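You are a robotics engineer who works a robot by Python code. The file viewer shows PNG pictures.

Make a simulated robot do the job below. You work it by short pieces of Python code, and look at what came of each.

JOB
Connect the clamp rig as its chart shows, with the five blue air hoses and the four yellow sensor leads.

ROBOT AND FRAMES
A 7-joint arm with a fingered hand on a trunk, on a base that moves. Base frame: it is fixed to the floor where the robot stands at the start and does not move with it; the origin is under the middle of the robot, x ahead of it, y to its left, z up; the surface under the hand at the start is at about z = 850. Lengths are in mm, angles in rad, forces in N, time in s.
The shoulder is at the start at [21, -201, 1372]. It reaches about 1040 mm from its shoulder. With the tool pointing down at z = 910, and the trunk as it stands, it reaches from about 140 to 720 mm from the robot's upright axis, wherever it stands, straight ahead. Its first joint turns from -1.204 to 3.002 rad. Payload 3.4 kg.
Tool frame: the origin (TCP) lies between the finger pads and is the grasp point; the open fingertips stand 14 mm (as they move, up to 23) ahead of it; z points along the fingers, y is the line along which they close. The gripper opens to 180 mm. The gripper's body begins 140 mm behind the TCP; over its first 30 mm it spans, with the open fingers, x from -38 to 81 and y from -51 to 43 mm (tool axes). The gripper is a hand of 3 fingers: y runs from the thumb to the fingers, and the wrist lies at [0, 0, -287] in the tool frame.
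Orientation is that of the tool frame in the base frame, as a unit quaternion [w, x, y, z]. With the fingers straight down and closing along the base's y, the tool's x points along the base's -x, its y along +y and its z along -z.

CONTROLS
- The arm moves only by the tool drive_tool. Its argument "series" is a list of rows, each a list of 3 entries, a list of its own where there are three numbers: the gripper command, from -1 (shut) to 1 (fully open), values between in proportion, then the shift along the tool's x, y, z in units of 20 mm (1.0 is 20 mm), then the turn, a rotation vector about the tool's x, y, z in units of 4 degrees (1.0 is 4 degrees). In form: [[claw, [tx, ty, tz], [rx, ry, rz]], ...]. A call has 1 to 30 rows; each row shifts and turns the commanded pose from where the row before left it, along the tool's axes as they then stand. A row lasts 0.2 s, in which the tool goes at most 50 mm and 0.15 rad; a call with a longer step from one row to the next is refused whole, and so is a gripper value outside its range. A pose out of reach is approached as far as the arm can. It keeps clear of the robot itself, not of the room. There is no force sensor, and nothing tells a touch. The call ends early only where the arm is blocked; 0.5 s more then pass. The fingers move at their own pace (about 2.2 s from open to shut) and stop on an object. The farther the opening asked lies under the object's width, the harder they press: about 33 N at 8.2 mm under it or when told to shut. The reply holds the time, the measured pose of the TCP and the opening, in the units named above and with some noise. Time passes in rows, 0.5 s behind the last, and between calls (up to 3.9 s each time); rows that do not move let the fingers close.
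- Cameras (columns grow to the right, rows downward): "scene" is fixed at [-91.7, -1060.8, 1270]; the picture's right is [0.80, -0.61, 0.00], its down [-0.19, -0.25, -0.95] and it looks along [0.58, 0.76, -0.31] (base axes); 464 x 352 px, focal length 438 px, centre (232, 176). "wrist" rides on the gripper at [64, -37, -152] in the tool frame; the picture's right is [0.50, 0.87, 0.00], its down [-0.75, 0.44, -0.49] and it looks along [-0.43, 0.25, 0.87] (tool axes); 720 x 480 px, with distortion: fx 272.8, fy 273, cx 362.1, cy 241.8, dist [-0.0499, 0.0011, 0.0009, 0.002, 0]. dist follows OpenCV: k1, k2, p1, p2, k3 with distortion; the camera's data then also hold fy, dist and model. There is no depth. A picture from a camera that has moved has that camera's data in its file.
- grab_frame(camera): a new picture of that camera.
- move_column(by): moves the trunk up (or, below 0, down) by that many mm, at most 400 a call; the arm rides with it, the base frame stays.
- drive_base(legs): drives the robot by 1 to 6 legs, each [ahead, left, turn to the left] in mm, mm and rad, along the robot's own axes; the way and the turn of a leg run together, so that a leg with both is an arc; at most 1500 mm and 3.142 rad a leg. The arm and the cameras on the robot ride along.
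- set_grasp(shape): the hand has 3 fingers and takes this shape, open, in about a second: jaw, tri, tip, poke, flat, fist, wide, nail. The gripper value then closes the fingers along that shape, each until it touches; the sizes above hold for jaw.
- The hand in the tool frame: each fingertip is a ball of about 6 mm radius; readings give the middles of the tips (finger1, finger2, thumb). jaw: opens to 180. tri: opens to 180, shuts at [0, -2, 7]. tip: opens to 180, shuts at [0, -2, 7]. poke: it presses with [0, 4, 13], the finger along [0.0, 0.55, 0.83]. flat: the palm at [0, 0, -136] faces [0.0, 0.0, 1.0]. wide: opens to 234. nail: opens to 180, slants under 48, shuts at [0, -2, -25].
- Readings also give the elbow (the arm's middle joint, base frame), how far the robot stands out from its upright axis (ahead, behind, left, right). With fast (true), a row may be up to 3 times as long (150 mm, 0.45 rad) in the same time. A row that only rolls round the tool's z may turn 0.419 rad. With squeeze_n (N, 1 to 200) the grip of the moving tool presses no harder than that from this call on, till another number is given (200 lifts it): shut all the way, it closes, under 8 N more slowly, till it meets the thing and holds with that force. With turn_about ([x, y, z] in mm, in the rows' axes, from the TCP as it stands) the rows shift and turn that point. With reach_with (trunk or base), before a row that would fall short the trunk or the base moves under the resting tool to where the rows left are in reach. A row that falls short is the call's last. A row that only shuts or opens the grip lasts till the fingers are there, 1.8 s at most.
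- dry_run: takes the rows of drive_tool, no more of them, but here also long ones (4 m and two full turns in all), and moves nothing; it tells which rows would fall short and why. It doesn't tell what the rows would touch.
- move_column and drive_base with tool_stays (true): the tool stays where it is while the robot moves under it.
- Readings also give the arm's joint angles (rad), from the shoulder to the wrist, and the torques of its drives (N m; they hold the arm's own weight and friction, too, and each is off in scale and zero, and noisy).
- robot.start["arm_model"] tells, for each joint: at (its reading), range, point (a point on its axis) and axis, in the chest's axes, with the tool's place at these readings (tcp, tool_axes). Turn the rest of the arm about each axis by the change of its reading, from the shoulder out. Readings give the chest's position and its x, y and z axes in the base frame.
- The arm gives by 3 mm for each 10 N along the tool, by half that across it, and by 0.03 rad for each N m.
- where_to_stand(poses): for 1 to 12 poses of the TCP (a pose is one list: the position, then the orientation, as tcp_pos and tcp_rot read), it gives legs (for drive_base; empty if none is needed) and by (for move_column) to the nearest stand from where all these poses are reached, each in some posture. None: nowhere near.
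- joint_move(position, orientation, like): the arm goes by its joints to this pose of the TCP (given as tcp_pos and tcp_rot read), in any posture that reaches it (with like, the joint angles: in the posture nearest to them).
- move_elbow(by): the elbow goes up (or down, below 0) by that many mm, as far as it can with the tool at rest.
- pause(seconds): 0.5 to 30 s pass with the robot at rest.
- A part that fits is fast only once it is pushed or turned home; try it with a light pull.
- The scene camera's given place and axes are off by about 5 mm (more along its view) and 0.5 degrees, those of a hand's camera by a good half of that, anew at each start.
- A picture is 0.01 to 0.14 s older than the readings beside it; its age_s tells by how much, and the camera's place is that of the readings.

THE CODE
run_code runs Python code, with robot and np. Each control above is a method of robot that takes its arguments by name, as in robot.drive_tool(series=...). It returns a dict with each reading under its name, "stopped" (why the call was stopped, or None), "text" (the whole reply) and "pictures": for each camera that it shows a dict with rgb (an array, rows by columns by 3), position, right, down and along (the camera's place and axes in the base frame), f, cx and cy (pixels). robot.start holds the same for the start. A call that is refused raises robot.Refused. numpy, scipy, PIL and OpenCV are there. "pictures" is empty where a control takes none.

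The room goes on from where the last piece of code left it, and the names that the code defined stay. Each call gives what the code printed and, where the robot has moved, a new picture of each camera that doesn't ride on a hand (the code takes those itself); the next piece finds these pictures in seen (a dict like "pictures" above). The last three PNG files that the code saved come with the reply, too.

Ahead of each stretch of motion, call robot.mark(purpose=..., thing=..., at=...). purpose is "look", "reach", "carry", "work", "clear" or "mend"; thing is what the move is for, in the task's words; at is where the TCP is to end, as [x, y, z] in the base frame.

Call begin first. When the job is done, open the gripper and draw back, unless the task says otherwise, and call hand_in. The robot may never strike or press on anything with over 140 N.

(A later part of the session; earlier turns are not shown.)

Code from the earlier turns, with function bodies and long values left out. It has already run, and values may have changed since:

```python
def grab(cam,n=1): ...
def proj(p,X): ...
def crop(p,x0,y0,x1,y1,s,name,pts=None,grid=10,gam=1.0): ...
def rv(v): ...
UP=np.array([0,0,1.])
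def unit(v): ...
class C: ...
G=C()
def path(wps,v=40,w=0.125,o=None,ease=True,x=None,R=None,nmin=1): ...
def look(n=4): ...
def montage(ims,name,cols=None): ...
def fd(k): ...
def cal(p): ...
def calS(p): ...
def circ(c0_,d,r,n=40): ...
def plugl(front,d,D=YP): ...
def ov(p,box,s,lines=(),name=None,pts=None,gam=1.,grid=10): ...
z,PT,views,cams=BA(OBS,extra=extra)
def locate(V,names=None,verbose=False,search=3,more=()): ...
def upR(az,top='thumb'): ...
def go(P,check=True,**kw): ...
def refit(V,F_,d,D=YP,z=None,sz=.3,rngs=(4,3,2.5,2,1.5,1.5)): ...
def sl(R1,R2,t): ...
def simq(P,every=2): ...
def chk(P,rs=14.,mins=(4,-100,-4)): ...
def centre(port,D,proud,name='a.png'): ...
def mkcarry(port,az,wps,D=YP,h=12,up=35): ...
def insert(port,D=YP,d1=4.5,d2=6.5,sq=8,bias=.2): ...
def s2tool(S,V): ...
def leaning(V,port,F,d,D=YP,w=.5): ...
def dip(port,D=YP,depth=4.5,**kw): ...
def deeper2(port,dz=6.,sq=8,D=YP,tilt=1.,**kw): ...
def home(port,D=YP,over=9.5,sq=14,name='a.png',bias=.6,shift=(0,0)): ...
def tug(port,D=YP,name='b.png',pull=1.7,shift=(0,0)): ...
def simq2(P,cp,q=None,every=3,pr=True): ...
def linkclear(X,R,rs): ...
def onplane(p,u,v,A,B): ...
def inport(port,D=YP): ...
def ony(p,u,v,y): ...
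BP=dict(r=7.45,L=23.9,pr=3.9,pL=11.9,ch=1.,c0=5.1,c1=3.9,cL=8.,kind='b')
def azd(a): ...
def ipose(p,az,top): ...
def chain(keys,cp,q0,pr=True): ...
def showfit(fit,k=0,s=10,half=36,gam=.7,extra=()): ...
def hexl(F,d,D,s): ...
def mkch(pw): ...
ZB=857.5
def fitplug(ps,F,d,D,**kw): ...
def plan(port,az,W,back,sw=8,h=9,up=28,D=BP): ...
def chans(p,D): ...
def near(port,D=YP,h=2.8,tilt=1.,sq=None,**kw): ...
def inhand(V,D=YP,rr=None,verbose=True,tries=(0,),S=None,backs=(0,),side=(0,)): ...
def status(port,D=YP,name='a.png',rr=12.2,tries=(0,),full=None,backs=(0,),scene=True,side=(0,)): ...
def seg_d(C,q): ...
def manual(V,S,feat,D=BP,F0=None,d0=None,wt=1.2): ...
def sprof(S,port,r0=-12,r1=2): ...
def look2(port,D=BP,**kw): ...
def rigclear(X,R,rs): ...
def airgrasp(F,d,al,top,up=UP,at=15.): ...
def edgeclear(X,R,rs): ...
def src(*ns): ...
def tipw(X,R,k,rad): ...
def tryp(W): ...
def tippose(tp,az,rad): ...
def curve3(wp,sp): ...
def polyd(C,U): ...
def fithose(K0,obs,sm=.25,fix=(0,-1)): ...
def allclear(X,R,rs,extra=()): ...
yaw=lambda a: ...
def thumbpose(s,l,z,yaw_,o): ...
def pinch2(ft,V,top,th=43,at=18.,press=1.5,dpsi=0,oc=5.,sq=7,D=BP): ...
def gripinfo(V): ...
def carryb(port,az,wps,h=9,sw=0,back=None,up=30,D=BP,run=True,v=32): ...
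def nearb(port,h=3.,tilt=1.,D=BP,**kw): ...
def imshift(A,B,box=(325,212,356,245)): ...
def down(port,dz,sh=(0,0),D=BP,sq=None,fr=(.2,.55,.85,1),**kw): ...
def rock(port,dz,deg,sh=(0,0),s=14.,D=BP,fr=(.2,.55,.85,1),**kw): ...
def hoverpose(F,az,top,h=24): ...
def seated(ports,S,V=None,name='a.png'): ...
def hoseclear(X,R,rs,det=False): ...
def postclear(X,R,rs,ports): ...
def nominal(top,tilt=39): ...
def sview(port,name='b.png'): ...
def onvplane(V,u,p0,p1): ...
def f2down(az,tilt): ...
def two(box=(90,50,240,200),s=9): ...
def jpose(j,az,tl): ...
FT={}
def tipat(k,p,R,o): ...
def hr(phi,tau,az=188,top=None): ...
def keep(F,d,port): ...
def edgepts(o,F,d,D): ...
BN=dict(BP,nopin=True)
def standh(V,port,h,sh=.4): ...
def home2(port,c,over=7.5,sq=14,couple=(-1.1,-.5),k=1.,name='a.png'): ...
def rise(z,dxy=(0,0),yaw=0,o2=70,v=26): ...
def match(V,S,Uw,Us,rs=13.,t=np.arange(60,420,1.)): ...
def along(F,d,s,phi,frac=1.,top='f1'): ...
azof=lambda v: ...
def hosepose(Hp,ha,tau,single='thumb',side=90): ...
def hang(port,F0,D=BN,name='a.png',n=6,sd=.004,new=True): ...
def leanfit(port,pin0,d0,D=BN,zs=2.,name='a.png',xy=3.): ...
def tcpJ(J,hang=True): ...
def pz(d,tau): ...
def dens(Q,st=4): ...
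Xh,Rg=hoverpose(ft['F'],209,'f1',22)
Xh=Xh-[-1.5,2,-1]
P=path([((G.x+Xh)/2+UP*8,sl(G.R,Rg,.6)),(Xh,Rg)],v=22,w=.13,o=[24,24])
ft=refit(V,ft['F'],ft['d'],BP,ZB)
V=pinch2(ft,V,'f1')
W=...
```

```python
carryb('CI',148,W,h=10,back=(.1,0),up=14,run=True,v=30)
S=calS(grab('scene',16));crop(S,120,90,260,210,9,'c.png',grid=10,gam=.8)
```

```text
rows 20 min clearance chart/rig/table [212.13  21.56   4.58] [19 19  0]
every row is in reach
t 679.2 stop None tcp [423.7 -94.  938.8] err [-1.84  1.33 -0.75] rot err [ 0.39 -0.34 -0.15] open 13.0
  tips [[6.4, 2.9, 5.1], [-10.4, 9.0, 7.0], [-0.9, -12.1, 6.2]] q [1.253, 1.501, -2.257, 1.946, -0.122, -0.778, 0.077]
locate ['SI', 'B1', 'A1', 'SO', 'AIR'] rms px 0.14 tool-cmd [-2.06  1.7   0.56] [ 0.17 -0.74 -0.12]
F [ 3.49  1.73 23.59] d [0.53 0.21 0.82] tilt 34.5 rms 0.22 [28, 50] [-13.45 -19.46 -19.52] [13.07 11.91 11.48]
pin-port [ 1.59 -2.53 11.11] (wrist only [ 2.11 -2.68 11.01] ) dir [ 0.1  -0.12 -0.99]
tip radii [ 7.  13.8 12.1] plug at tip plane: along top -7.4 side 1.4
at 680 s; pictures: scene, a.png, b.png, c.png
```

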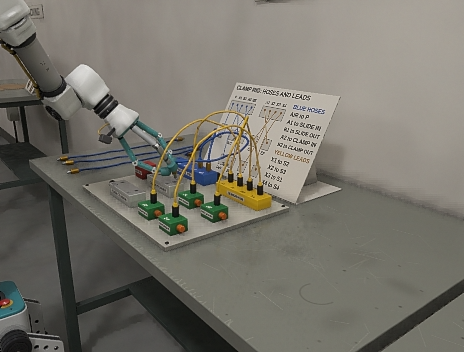

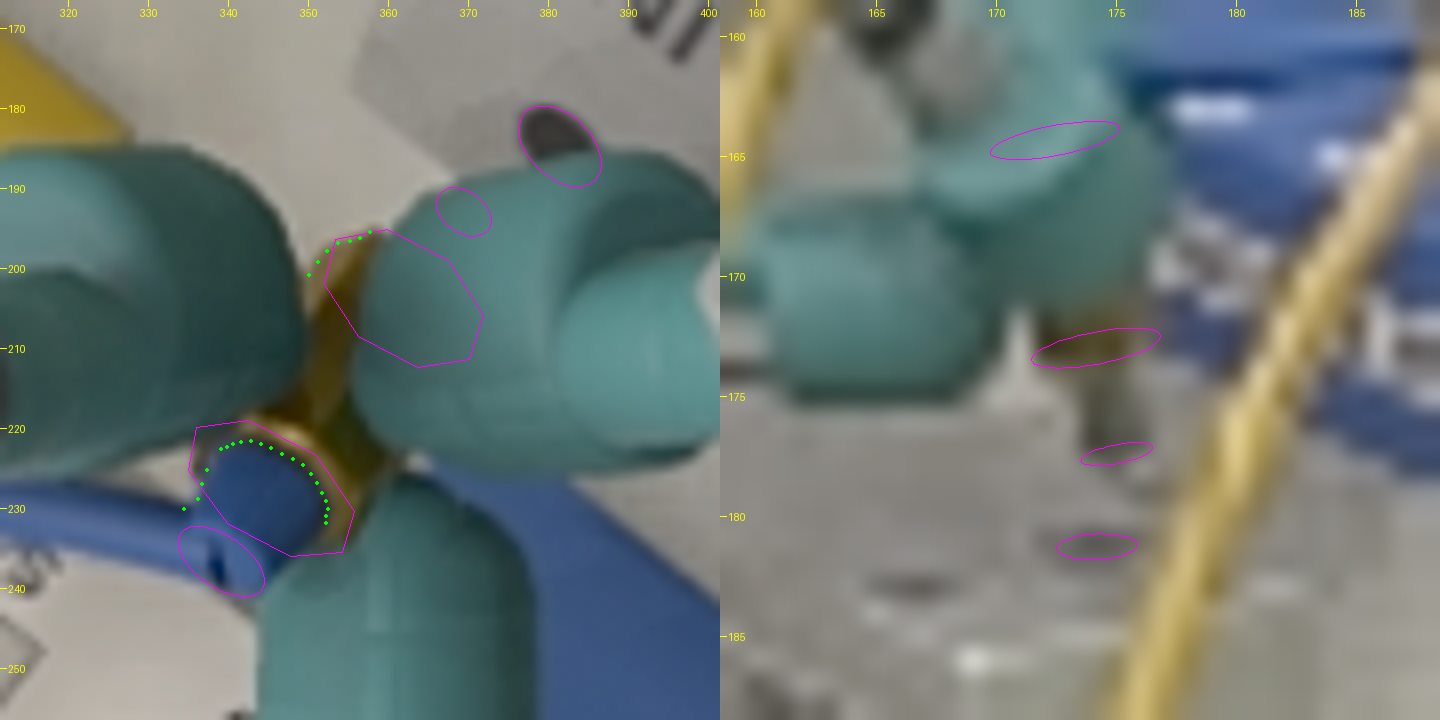

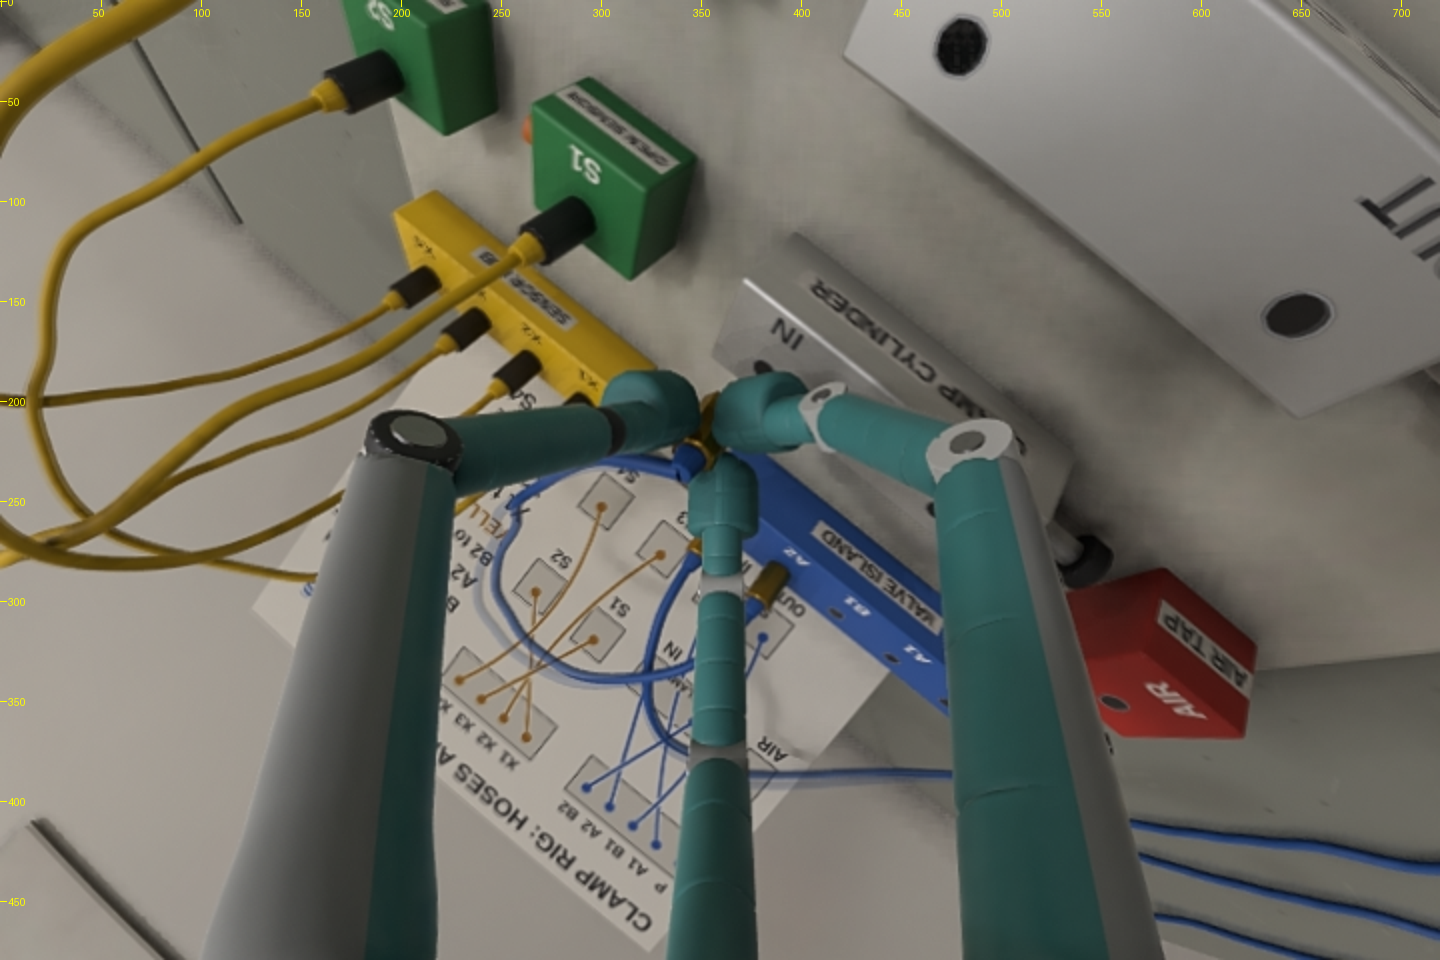

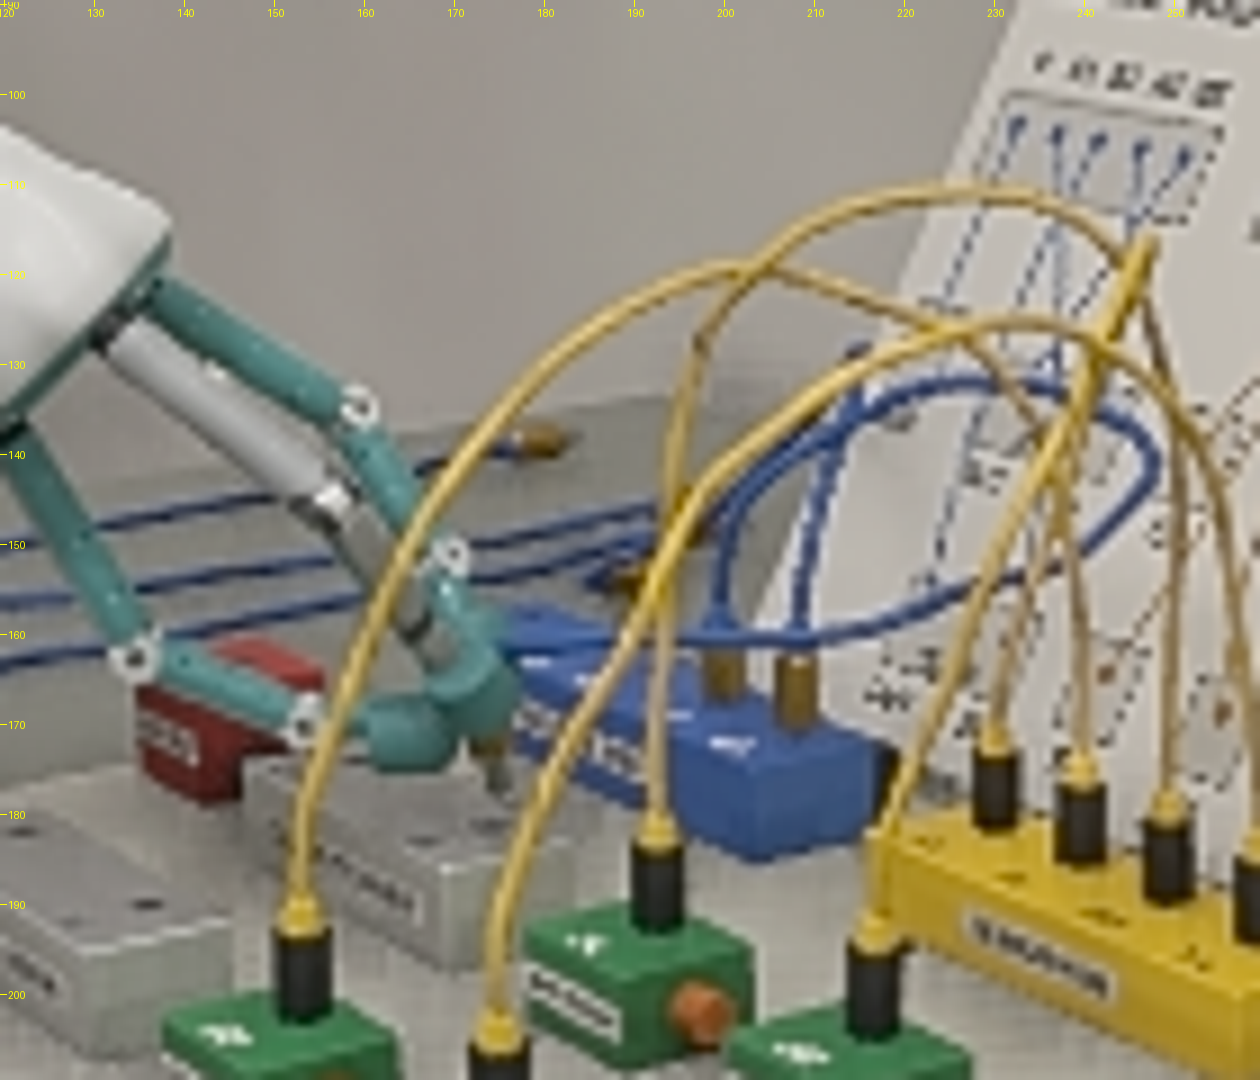

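```python
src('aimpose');nearb('CI',2.5);sview('CI')
```

```text
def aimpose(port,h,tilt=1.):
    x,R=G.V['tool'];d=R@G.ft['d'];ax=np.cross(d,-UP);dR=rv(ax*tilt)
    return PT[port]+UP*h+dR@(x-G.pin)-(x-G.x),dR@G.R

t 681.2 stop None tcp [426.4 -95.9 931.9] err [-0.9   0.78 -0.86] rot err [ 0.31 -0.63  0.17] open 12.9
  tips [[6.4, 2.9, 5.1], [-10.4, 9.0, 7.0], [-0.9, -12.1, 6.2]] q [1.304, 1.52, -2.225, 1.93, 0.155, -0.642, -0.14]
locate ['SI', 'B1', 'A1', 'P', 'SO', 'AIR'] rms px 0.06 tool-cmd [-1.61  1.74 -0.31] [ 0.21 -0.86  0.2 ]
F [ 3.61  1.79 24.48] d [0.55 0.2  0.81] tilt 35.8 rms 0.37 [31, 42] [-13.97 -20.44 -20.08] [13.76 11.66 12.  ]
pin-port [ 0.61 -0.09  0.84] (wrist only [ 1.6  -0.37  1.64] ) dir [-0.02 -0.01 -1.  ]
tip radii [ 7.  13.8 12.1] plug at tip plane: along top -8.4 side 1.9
at 681 s; pictures: scene, a.png, b.png
```

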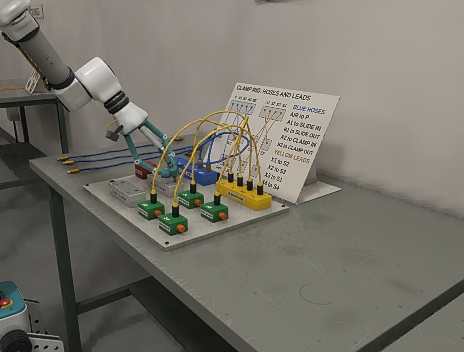

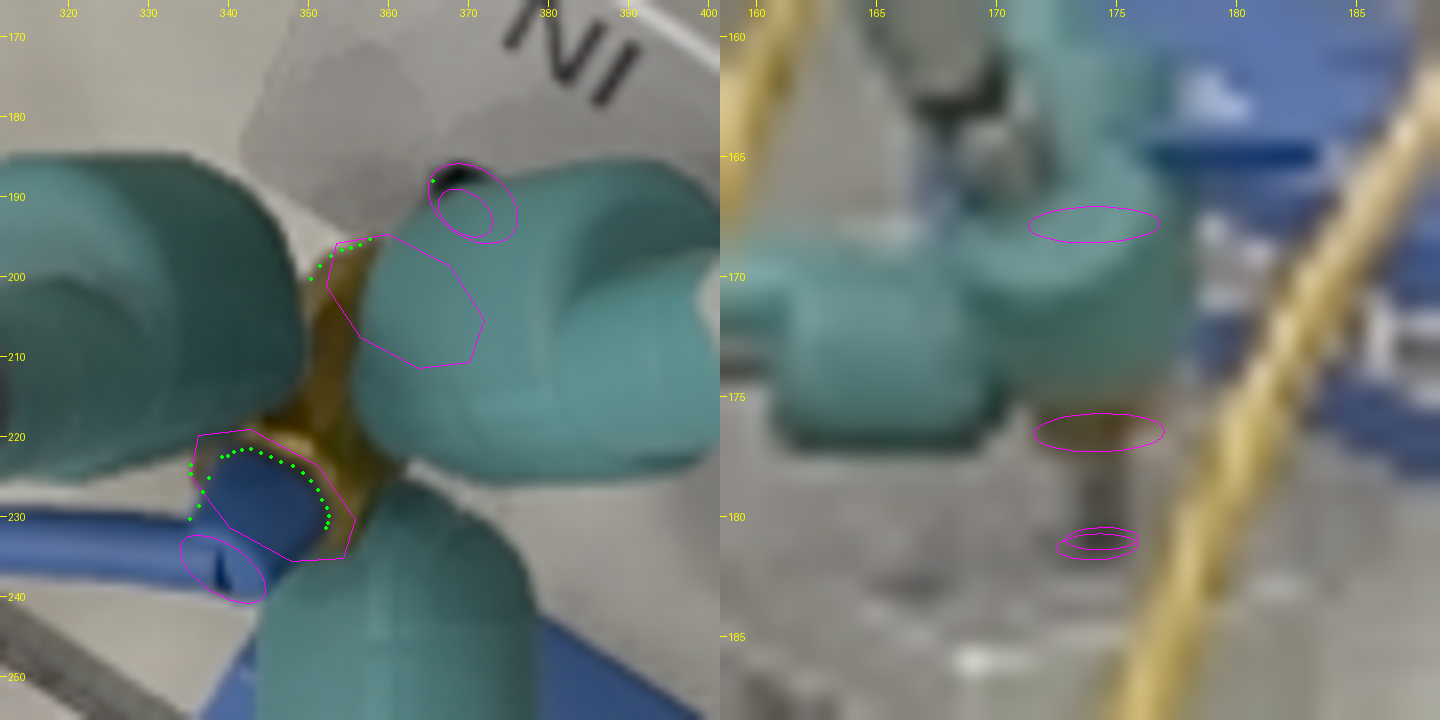

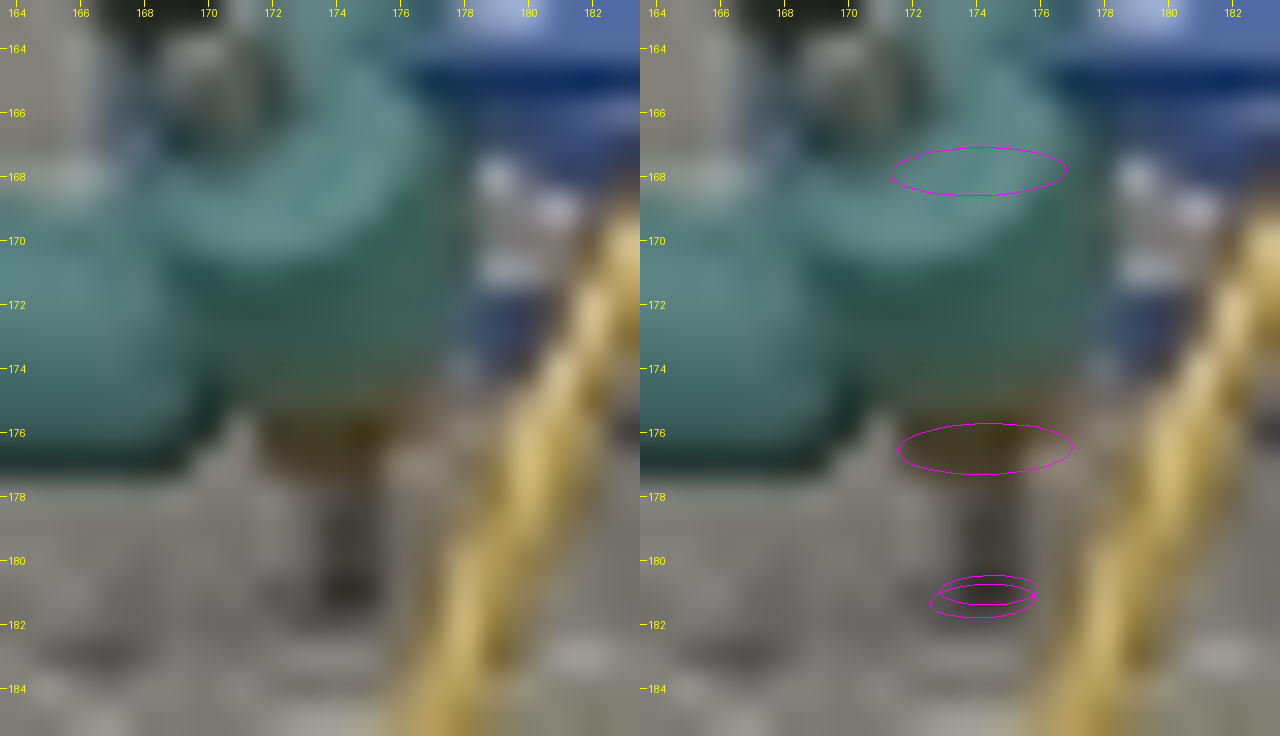

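```python
down('CI',3.2,sh=(-.3,0),D=BN,scene=False);inport('CI',BN)
```

```text
t 682.3 stop None tcp [427.1 -96.9 928.6] err [ 0.1  -0.22 -0.96] rot err [ 0.34 -0.64  0.06] open 12.9
  tips [[6.4, 2.9, 5.1], [-10.4, 9.0, 7.0], [-0.9, -12.1, 6.2]] q [1.297, 1.515, -2.227, 1.922, 0.147, -0.639, -0.126]
locate ['SI', 'B1', 'A1', 'P', 'SO', 'AIR'] rms px 0.06 tool-cmd [-1.58  0.99 -0.04] [ 0.24 -0.82  0.09]
F [ 2.75  1.55 23.95] d [0.5  0.2  0.84] tilt 32.6 rms 0.2 [32] [-13.79 -19.35 -19.52] [13.43 11.88 11.55]
pin-port [ 1.44 -0.98 -1.15] (wrist only [ 1.44 -0.98 -1.15] ) dir [ 0.03 -0.01 -1.  ]
tip radii [ 7.  13.8 12.1] plug at tip plane: along top -7.6 side 1.5
deflection change [ 0.  -0.7  0.3] plug shift px [-0.  0.]
in port: pin [ 0.02 -0.28 -0.95] dir [ 0.01  0.01 -1.  ] [31] 0.25 (array([-13.14, -19.02, -19.29]), array([12.66, 11.98, 11.31]))
at 682 s; pictures: scene, a.png, b.png
```

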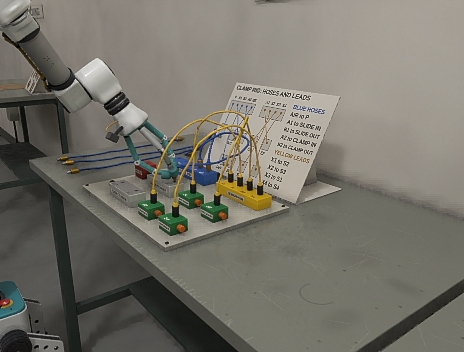

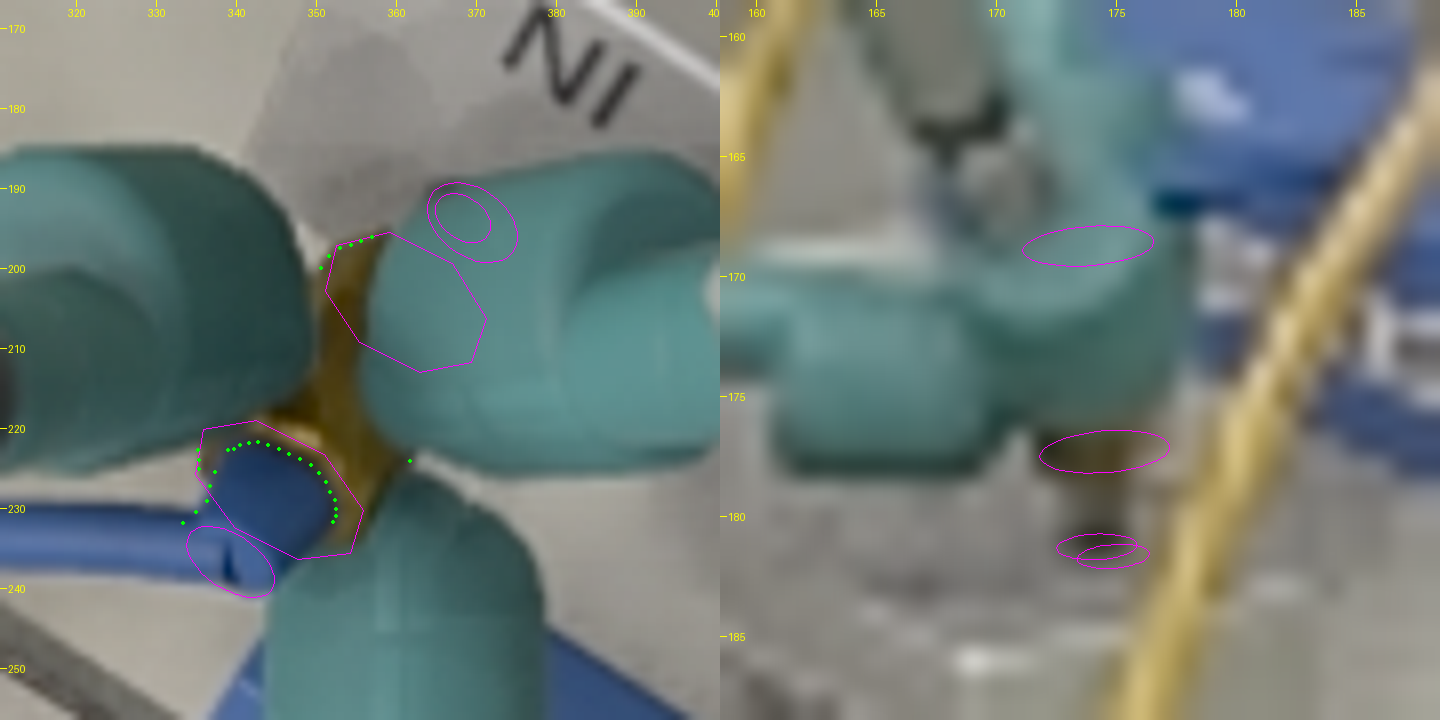

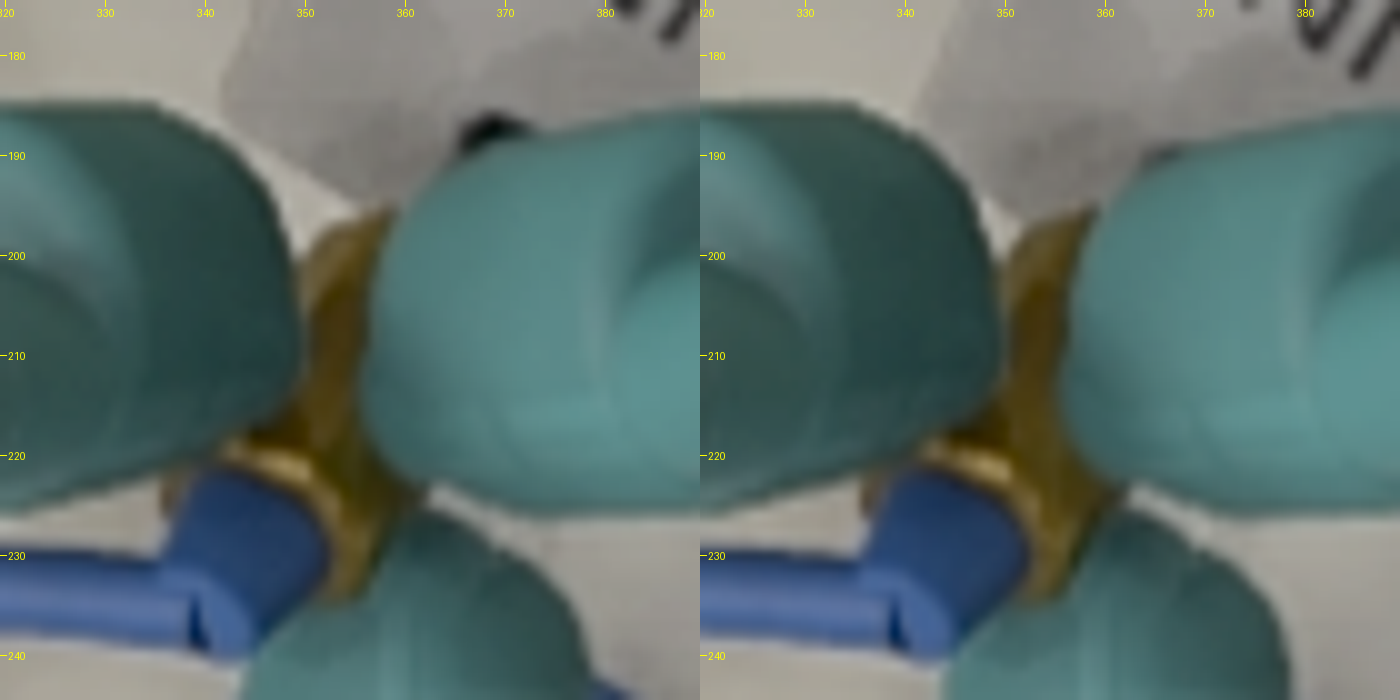

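```python
down('CI',2.3,sh=(0,0),D=BN,scene=False);inport('CI',BN)
```

```text
t 683.5 stop None tcp [427.1 -96.1 927.2] err [ 0.1   0.58 -0.06] rot err [ 0.34 -0.64  0.06] open 13.6
  tips [[6.4, 2.9, 5.1], [-10.4, 9.0, 7.0], [-0.9, -12.1, 6.2]] q [1.293, 1.511, -2.227, 1.916, 0.141, -0.637, -0.119]
locate ['SI', 'B1', 'A1', 'P', 'SO', 'AIR'] rms px 0.10 tool-cmd [-1.41  1.87  0.56] [ 0.24 -0.83  0.12]
F [ 3.51  1.59 23.54] d [0.55 0.2  0.81] tilt 35.9 rms 0.2 [30] [-13.07 -19.54 -19.26] [13.38 11.85 11.69]
pin-port [ 0.04  0.13 -2.92] (wrist only [ 0.04  0.13 -2.92] ) dir [-0.03 -0.   -1.  ]
tip radii [ 7.  13.8 12.1] plug at tip plane: along top -8.0 side 1.6
deflection change [0.2 0.9 0.6] plug shift px [-0.5  0.5]
in port: pin [-0.03  0.06 -2.76] dir [-0.02 -0.   -1.  ] [30] 0.2 (array([-12.97, -19.38, -19.1 ]), array([13.22, 11.91, 11.57]))
at 684 s; pictures: scene, a.png, b.png
```

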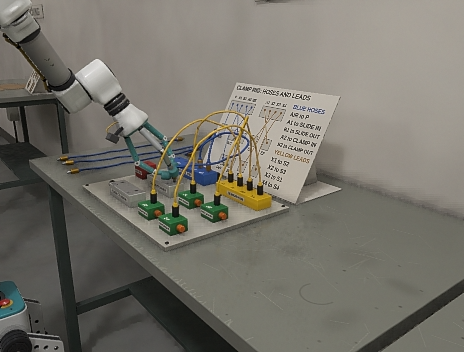

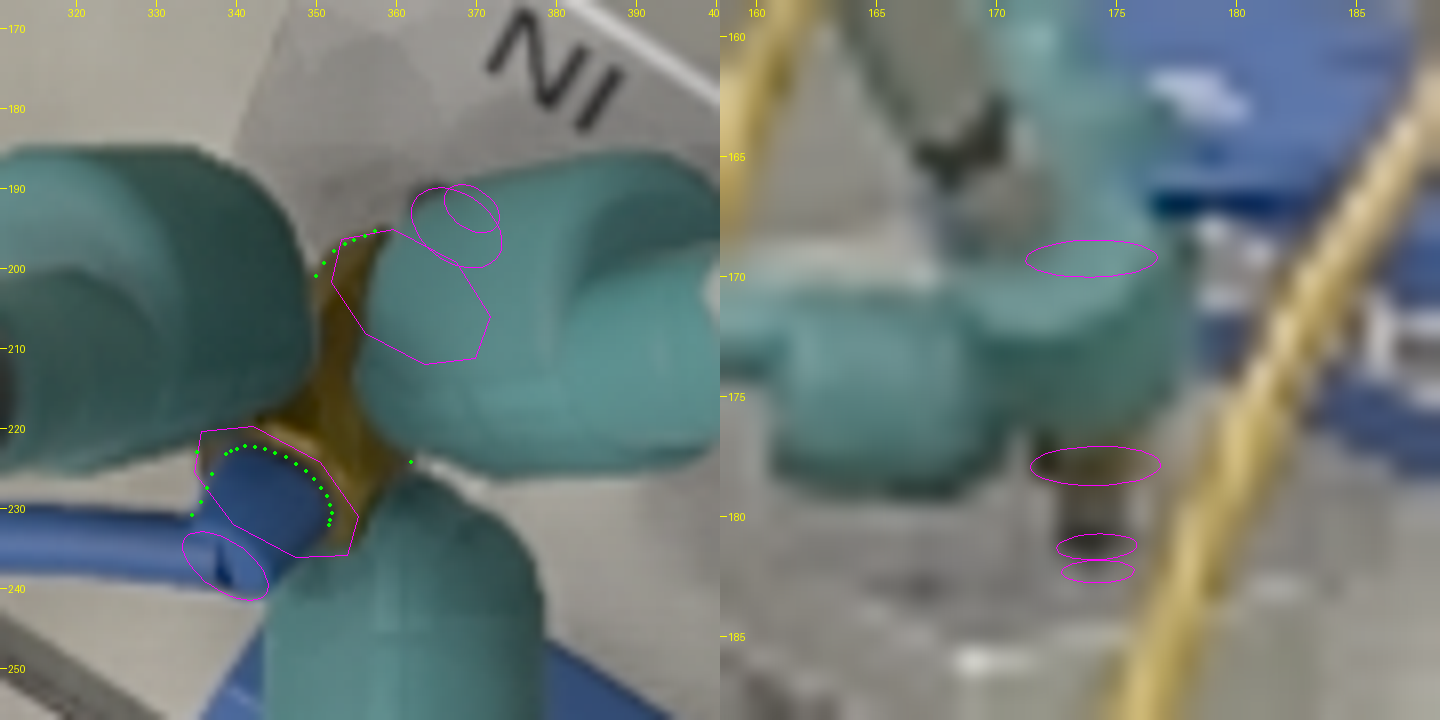

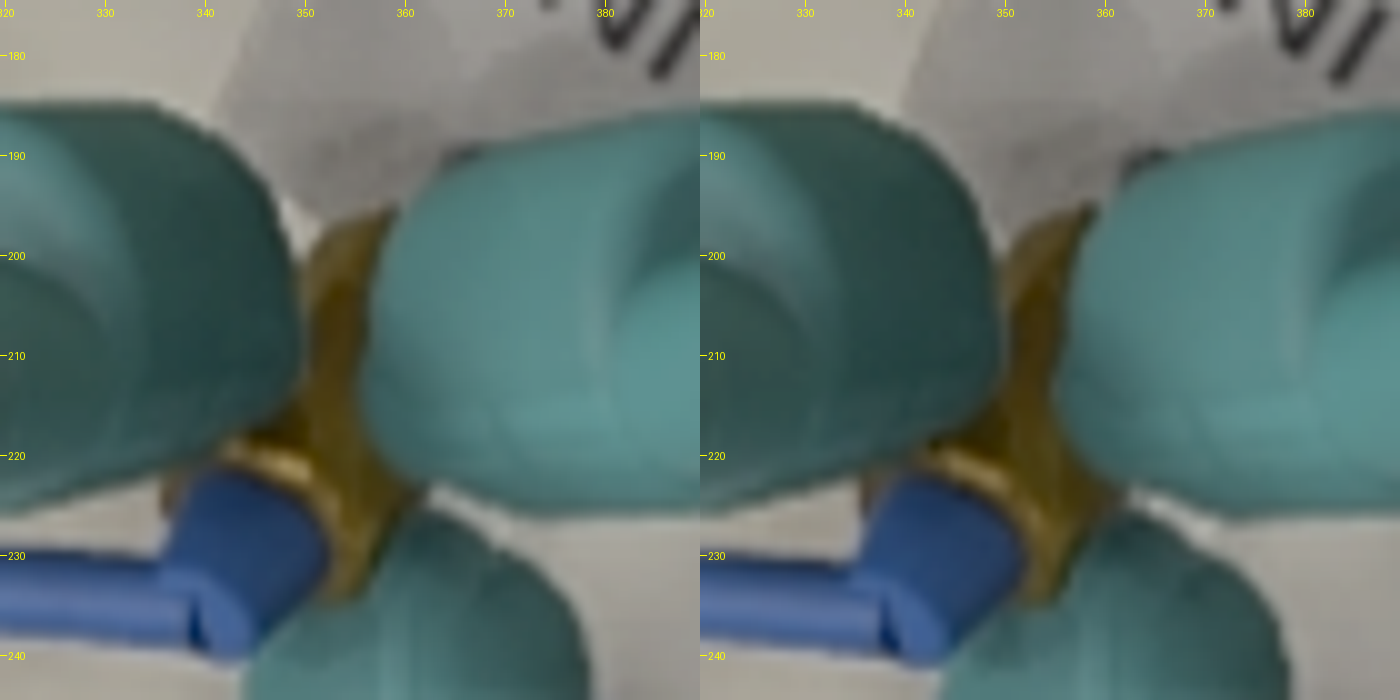

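```python
rock('CI',1.5,4,D=BN,scene=False);inport('CI',BN)
```

```text
t 684.7 stop None tcp [426.4 -96.  926.8] err [-1.1   0.9   0.34] rot err [ 0.27 -0.59  0.38] open 12.5
  tips [[5.2, 2.5, 4.6], [-8.7, 9.2, 6.3], [-0.3, -10.8, 6.7]] q [1.332, 1.506, -2.213, 1.922, 0.342, -0.642, -0.291]
locate ['SI', 'CO', 'B1', 'A1', 'P', 'SO', 'AIR'] rms px 0.14 tool-cmd [-1.72  1.49  0.54] [ 0.21 -0.71  0.28]
F [ 2.15  1.68 24.31] d [0.52 0.19 0.83] tilt 33.5 rms 0.21 [27] [-14.71 -19.16 -18.38] [13.5  11.47 11.58]
pin-port [ 0.05  0.27 -4.45] (wrist only [ 0.05  0.27 -4.45] ) dir [-0.05  0.01 -1.  ]
tip radii [ 5.8 12.7 10.8] plug at tip plane: along top -8.6 side 2.2
deflection change [-0.3 -0.4 -0. ] plug shift px [-0.1  0.8]
in port: pin [-0.14  0.19 -4.38] dir [-0.05  0.01 -1.  ] [29] 0.24 (array([-14.63, -19.13, -18.3 ]), array([13.4 , 11.51, 11.47]))
at 685 s; pictures: scene, a.png, b.png
```

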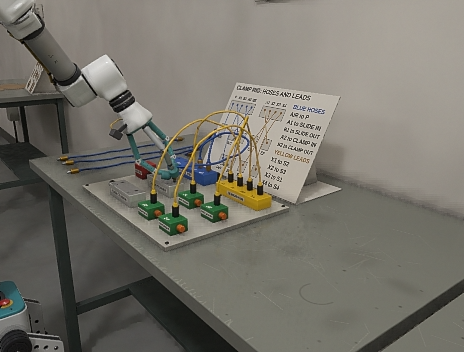

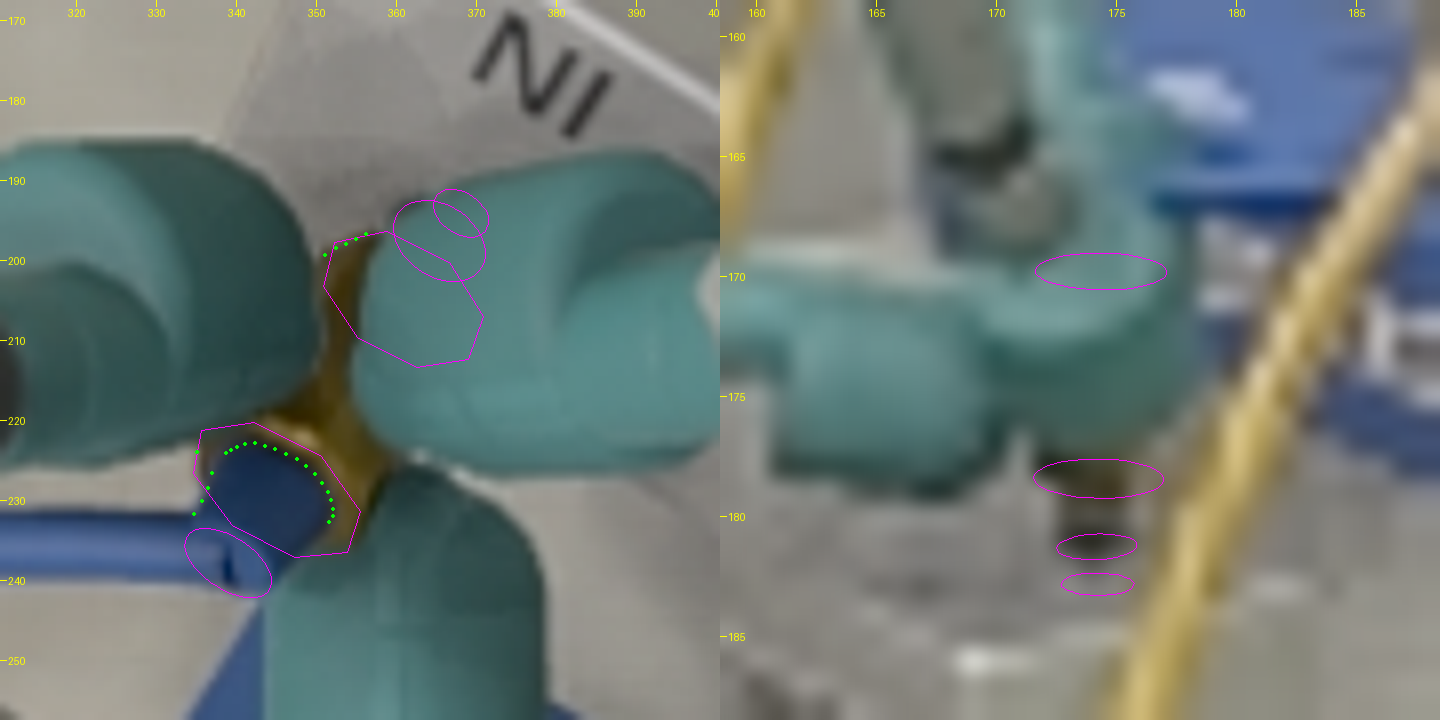

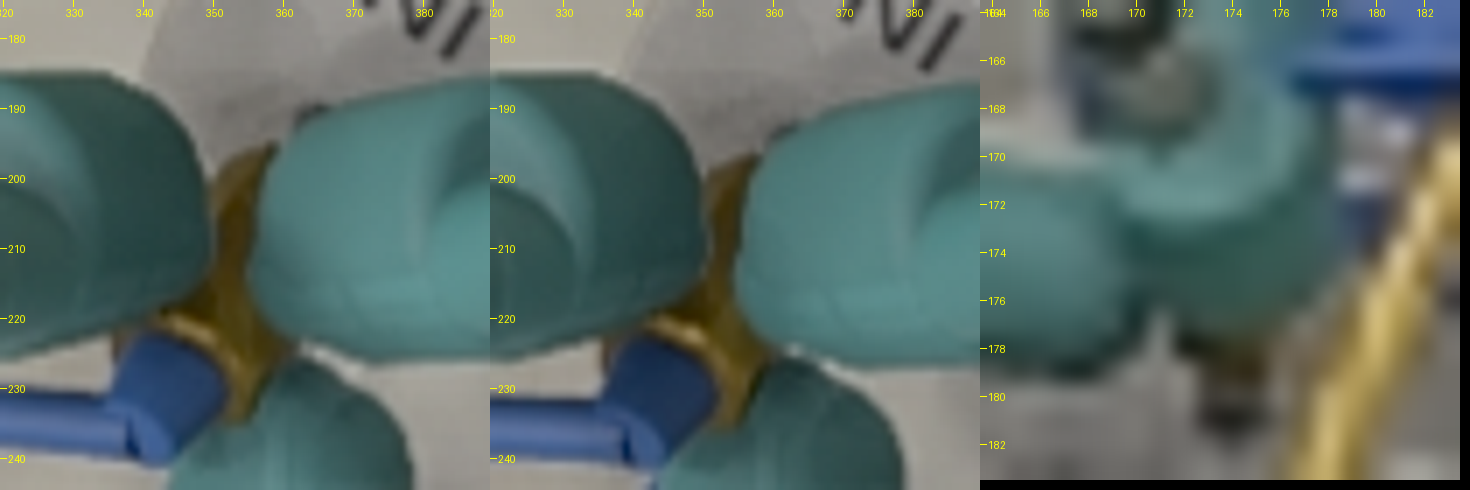

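```python
def cage(port,az,off,o1=21.5,o2=18.,name='a.png',run=True):
    proud=BP['pL']+(G.pin-PT[port])[2];Ru=upR(az,G.top);R0=G.R.copy()
    c0=G.x+R0@[0,0,7];c1=PT[port]+UP*(proud+17)-np.array(off)
    P=[(G.x.copy(),R0,o1)]
    for a,b,o in((.65,.18,o1),(.95,.41,o2),(1,.64,o2),(1,.86,o2),(1,1,o2)):
        R_=sl(R0,Ru,b);P.append((c0+(c1-c0)*a-R_@[0,0,7],R_,o))
    print('shift',(c1-c0).round(1))
    if not chk(P,15) or not run:return
    go(P);return centre(port,BN,proud,name)
print(azof(G.R@fd('f1')))
V=cage('CI',146,(-1.7,1.4,0))
```

```text
146.48408331978524
shift [ 5.7 -1.9  1.4]
rows 6 min clearance chart/rig/table [185.47   9.57  56.07] [5 0 0]
every row is in reach
t 687.2 stop None tcp [435.4 -99.8 927.2] err [-0.96  0.51 -1.61] rot err [ 0.32 -0.7  -0.01] open 18.4
  tips [[10.7, 5.3, 6.2], [-12.1, 6.5, 7.5], [-0.6, -14.4, 7.0]] q [1.471, 1.283, -2.044, 1.6, 1.513, -0.995, -1.152]
locate ['SI', 'CO', 'B1', 'A1', 'P', 'SO'] rms px 0.10 tool-cmd [-1.4   1.27 -0.57] [ 0.32 -0.67  0.  ]
front-port [ 1.38 -1.29  9.65] [-0.14  0.12 -0.98] [0.18 0.17 0.64 0.01 0.01] 0.24 [43] tcp-port [ 0.3  -0.13 31.25]
at 687 s; pictures: scene, a.png
```

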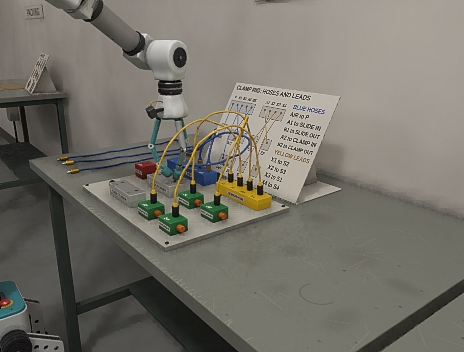

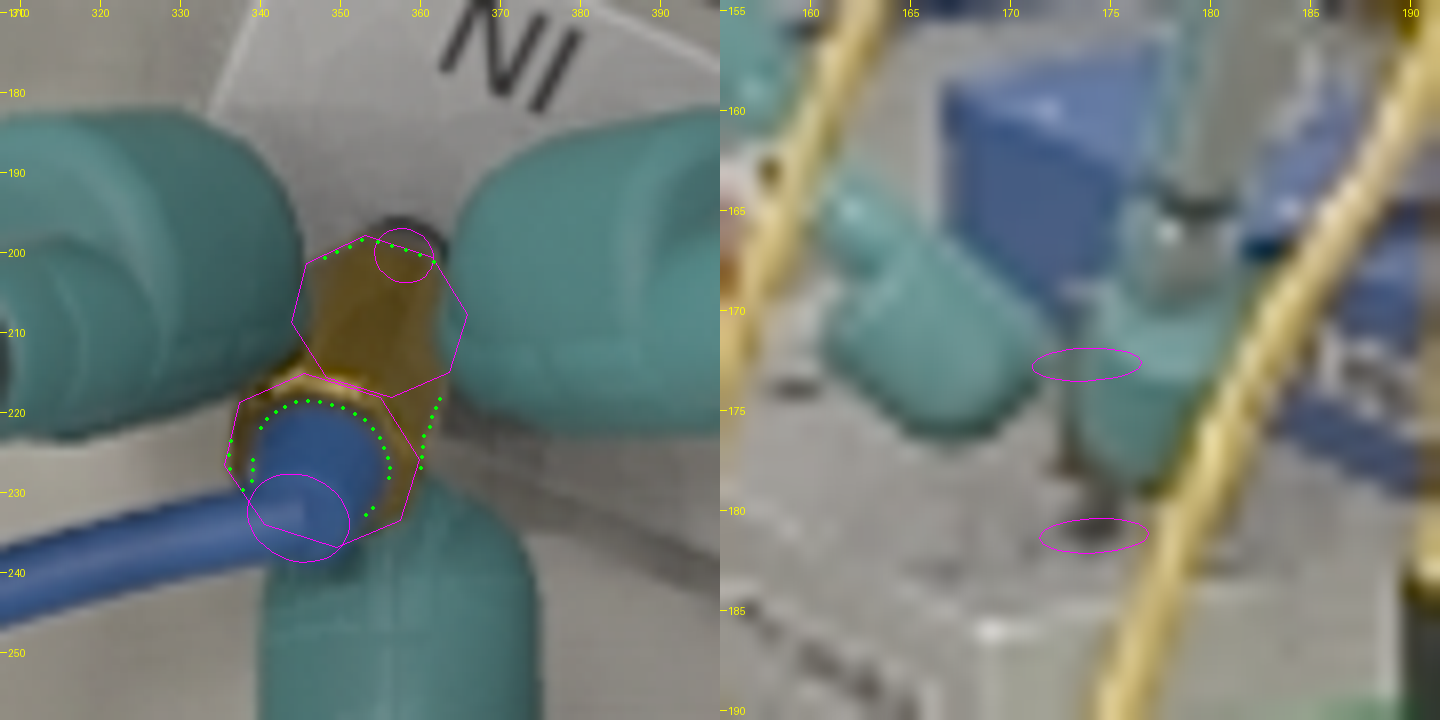

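```python
ft,c=standh(G.V,'CI',9.,sh=.8);print(G.V['tips']);showfit(ft,s=10,half=40).save('a.png')
```

```text
F [ 1.58 -1.04  8.93] d [-0.14  0.08 -0.99] [16] 0.27 | at tip plane: from port [ 3.8  -2.21] from hand axis [ 3.42 -2.11]
[[ 10.7   5.3   6.2]
 [-12.1   6.5   7.5]
 [ -0.6 -14.4   7. ]]
at 687 s; pictures: a.png
```

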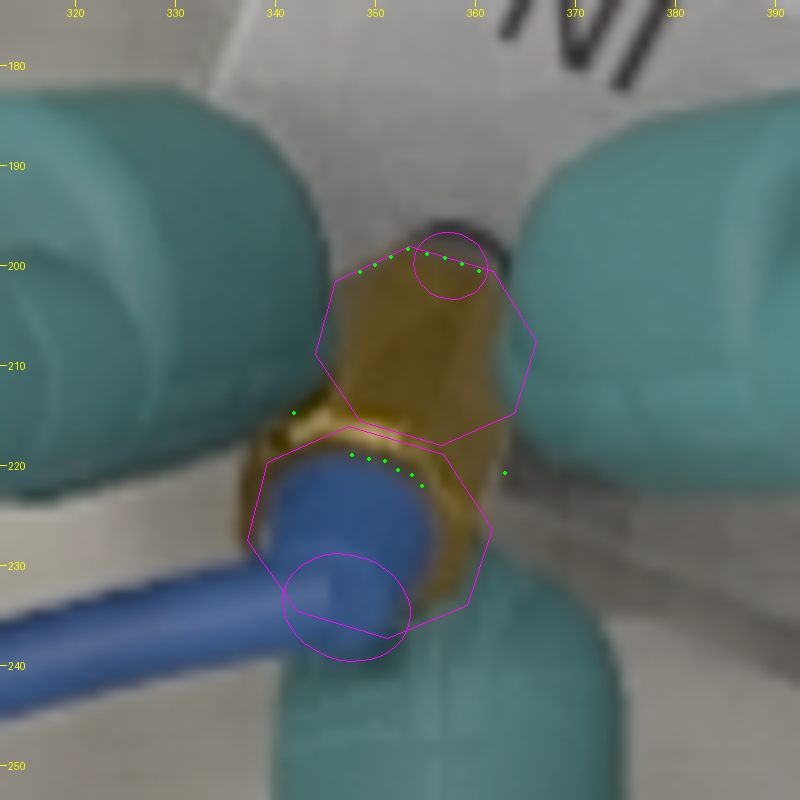

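```python
x,R=G.V['tool'];dR=rv(np.cross(R[:,2],-UP));G.off=x-G.x;V0=G.V
robot.mark(purpose='work',thing='first blue air hose: push its plug home in CLAMP IN',at=(PT['CI']+UP*22).tolist())
go([(G.x+[.8,-.7,0],dR@G.R,0.),(G.x+[.8,-.7,0],dR@G.R,0.)],squeeze_n=12)
V=locate(cal(look(6)));G.V=V
def stand2(V,port,h,d0=None,sh=1.):
    best=None
    for dd in([-UP] if d0 is None else [-UP,unit(d0),unit(unit(d0)-UP)]):
        F0=PT[port]-dd*(h+3)-UP*3
        ft=fitplug([V],F0,dd,BN,prior=lambda F,d:np.r_[(F+d*(F[2]-PT[port][2]+2.5)-PT[port])[:2]/.3,d[:2]/.2,(F[2]-PT[port][2]-h)/sh],rngs=(3,2.5,2,1.5));sc=ft['n'][0]/(1+(ft['rms']/.3)**2)
        if best is None or sc>best[0]:best=(sc,ft)
    ft=best[1];x,R=V['tool'];t=x+R@[0,0,7];c=ft['F']+ft['d']*(t[2]-ft['F'][2])/ft['d'][2]
    print('F',ft['F']-PT[port],'d',ft['d'],ft['n'],round(ft['rms'],2),'| at tip plane: from port',(c-PT[port])[:2].round(2),'from hand axis',(c-t)[:2].round(2),'tips',np.linalg.norm(V['tips'][:,:2],axis=1).round(1));G.ft=ft;return ft,c
ft,c=stand2(V,'CI',9.,(-.14,.12,-.98))
S=calS(grab('scene',24));u=proj(S,PT['CI'])[0].round()
montage([showfit(ft,s=9,half=40),ov(S,(u[0]-12,u[1]-19,u[0]+12,u[1]+5),30,plugl(ft['F'],ft['d'],BP)+[circ(PT['CI'],UP,4.3)],gam=.8,grid=2)],'a.png')
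```

```text
t 688.0 stop None tcp [ 436.6 -100.   926.7] err [-0.56  1.01 -2.11] rot err [ 0.09 -0.54  0.1 ] open 17.4
  tips [[7.0, 4.1, 4.1], [-10.9, 6.9, 5.3], [0.9, -12.7, 6.2]] q [1.471, 1.272, -2.044, 1.592, 1.511, -1.009, -1.148]
locate ['SI', 'B1', 'A1', 'P', 'SO', 'AIR'] rms px 0.08 tool-cmd [-1.19  1.78 -0.78] [ 0.05 -0.62  0.07]
F [ 2.11 -1.19  9.64] d [-0.17  0.1  -0.98] [35] 0.13 | at tip plane: from port [ 4.59 -2.61] from hand axis [ 3.29 -2.26] tips [ 8.1 12.9 12.7]
at 688 s; pictures: scene, a.png
```

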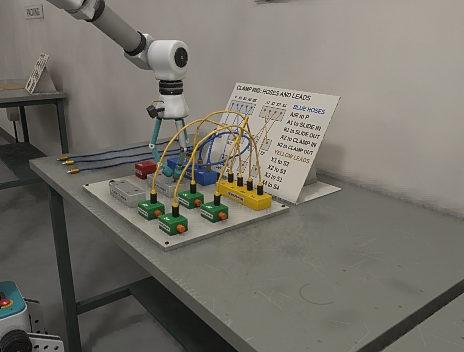

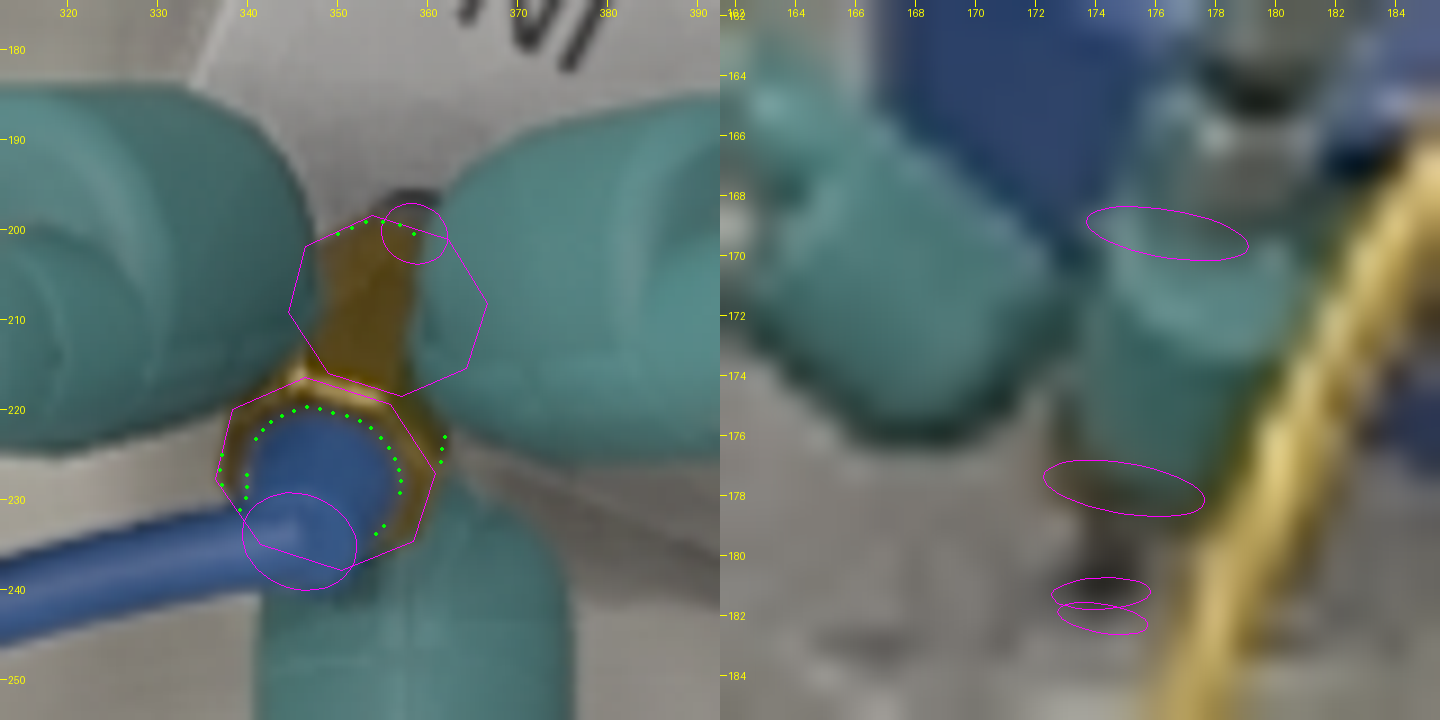

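```python
def righten(port,ft,dz,k=1.,sh=(0,0),fr=((.25,.05),(.6,.15),(.9,.35),(1,.7),(1,1)),sq=None,h=None,name='a.png'):
    x,R=G.V['tool'];o0=x-G.x;pv=PT[port]-UP*2.;ax=np.cross(ft['d'],-UP);ang=np.arcsin(np.linalg.norm(ax));ax=unit(ax);P=[]
    for a,b in fr:
        dR=rv(ax*ang*k*a);P.append((pv+dR@(x-pv)-o0+np.r_[np.array(sh)*b,-dz*b],dR@G.R,0.))
    V0=G.V;go(P,**({} if sq is None else dict(squeeze_n=sq)))
    V=locate(cal(look(6)));G.V=V;h=(ft['F']-PT[port])[2]-dz*.7 if h is None else h
    print('deflection change',(V['tool'][0]-G.x-o0).round(1),'plug shift px',imshift(V0,V).round(1))
    ft,c=stand2(V,port,max(h,.3),sh=2.)
    S=calS(grab('scene',24));G.S=S;u=proj(S,PT[port])[0].round()
    montage([showfit(ft,s=9,half=40),ov(S,(u[0]-12,u[1]-19,u[0]+12,u[1]+5),30,plugl(ft['F'],ft['d'],BP)+[circ(PT[port],UP,4.3)],gam=.8,grid=2)],name);return ft,c
ft,c=righten('CI',ft,3.2,k=.95)
```

```text
t 689.5 stop None tcp [431.2 -96.6 926.3] err [-0.62  1.36  1.02] rot err [ 0.24 -0.74 -0.03] open 16.7
  tips [[5.5, 3.0, 4.3], [-10.9, 6.9, 5.3], [0.9, -12.7, 6.2]] q [1.431, 1.386, -2.073, 1.794, 1.159, -0.869, -0.883]
locate ['SI', 'CO', 'B1', 'A1', 'P', 'SO', 'AIR'] rms px 0.11 tool-cmd [-1.59  1.65  1.62] [ 0.1  -0.9   0.01]
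deflection change [-0.4 -0.1  2.4] plug shift px [-1.8  0.5]
F [ 0.53 -0.44  8.57] d [-0.04  0.03 -1.  ] [33] 0.19 | at tip plane: from port [ 1.07 -0.87] from hand axis [ 4.35 -2.8 ] tips [ 6.3 12.9 12.7]
at 690 s; pictures: scene, a.png
```

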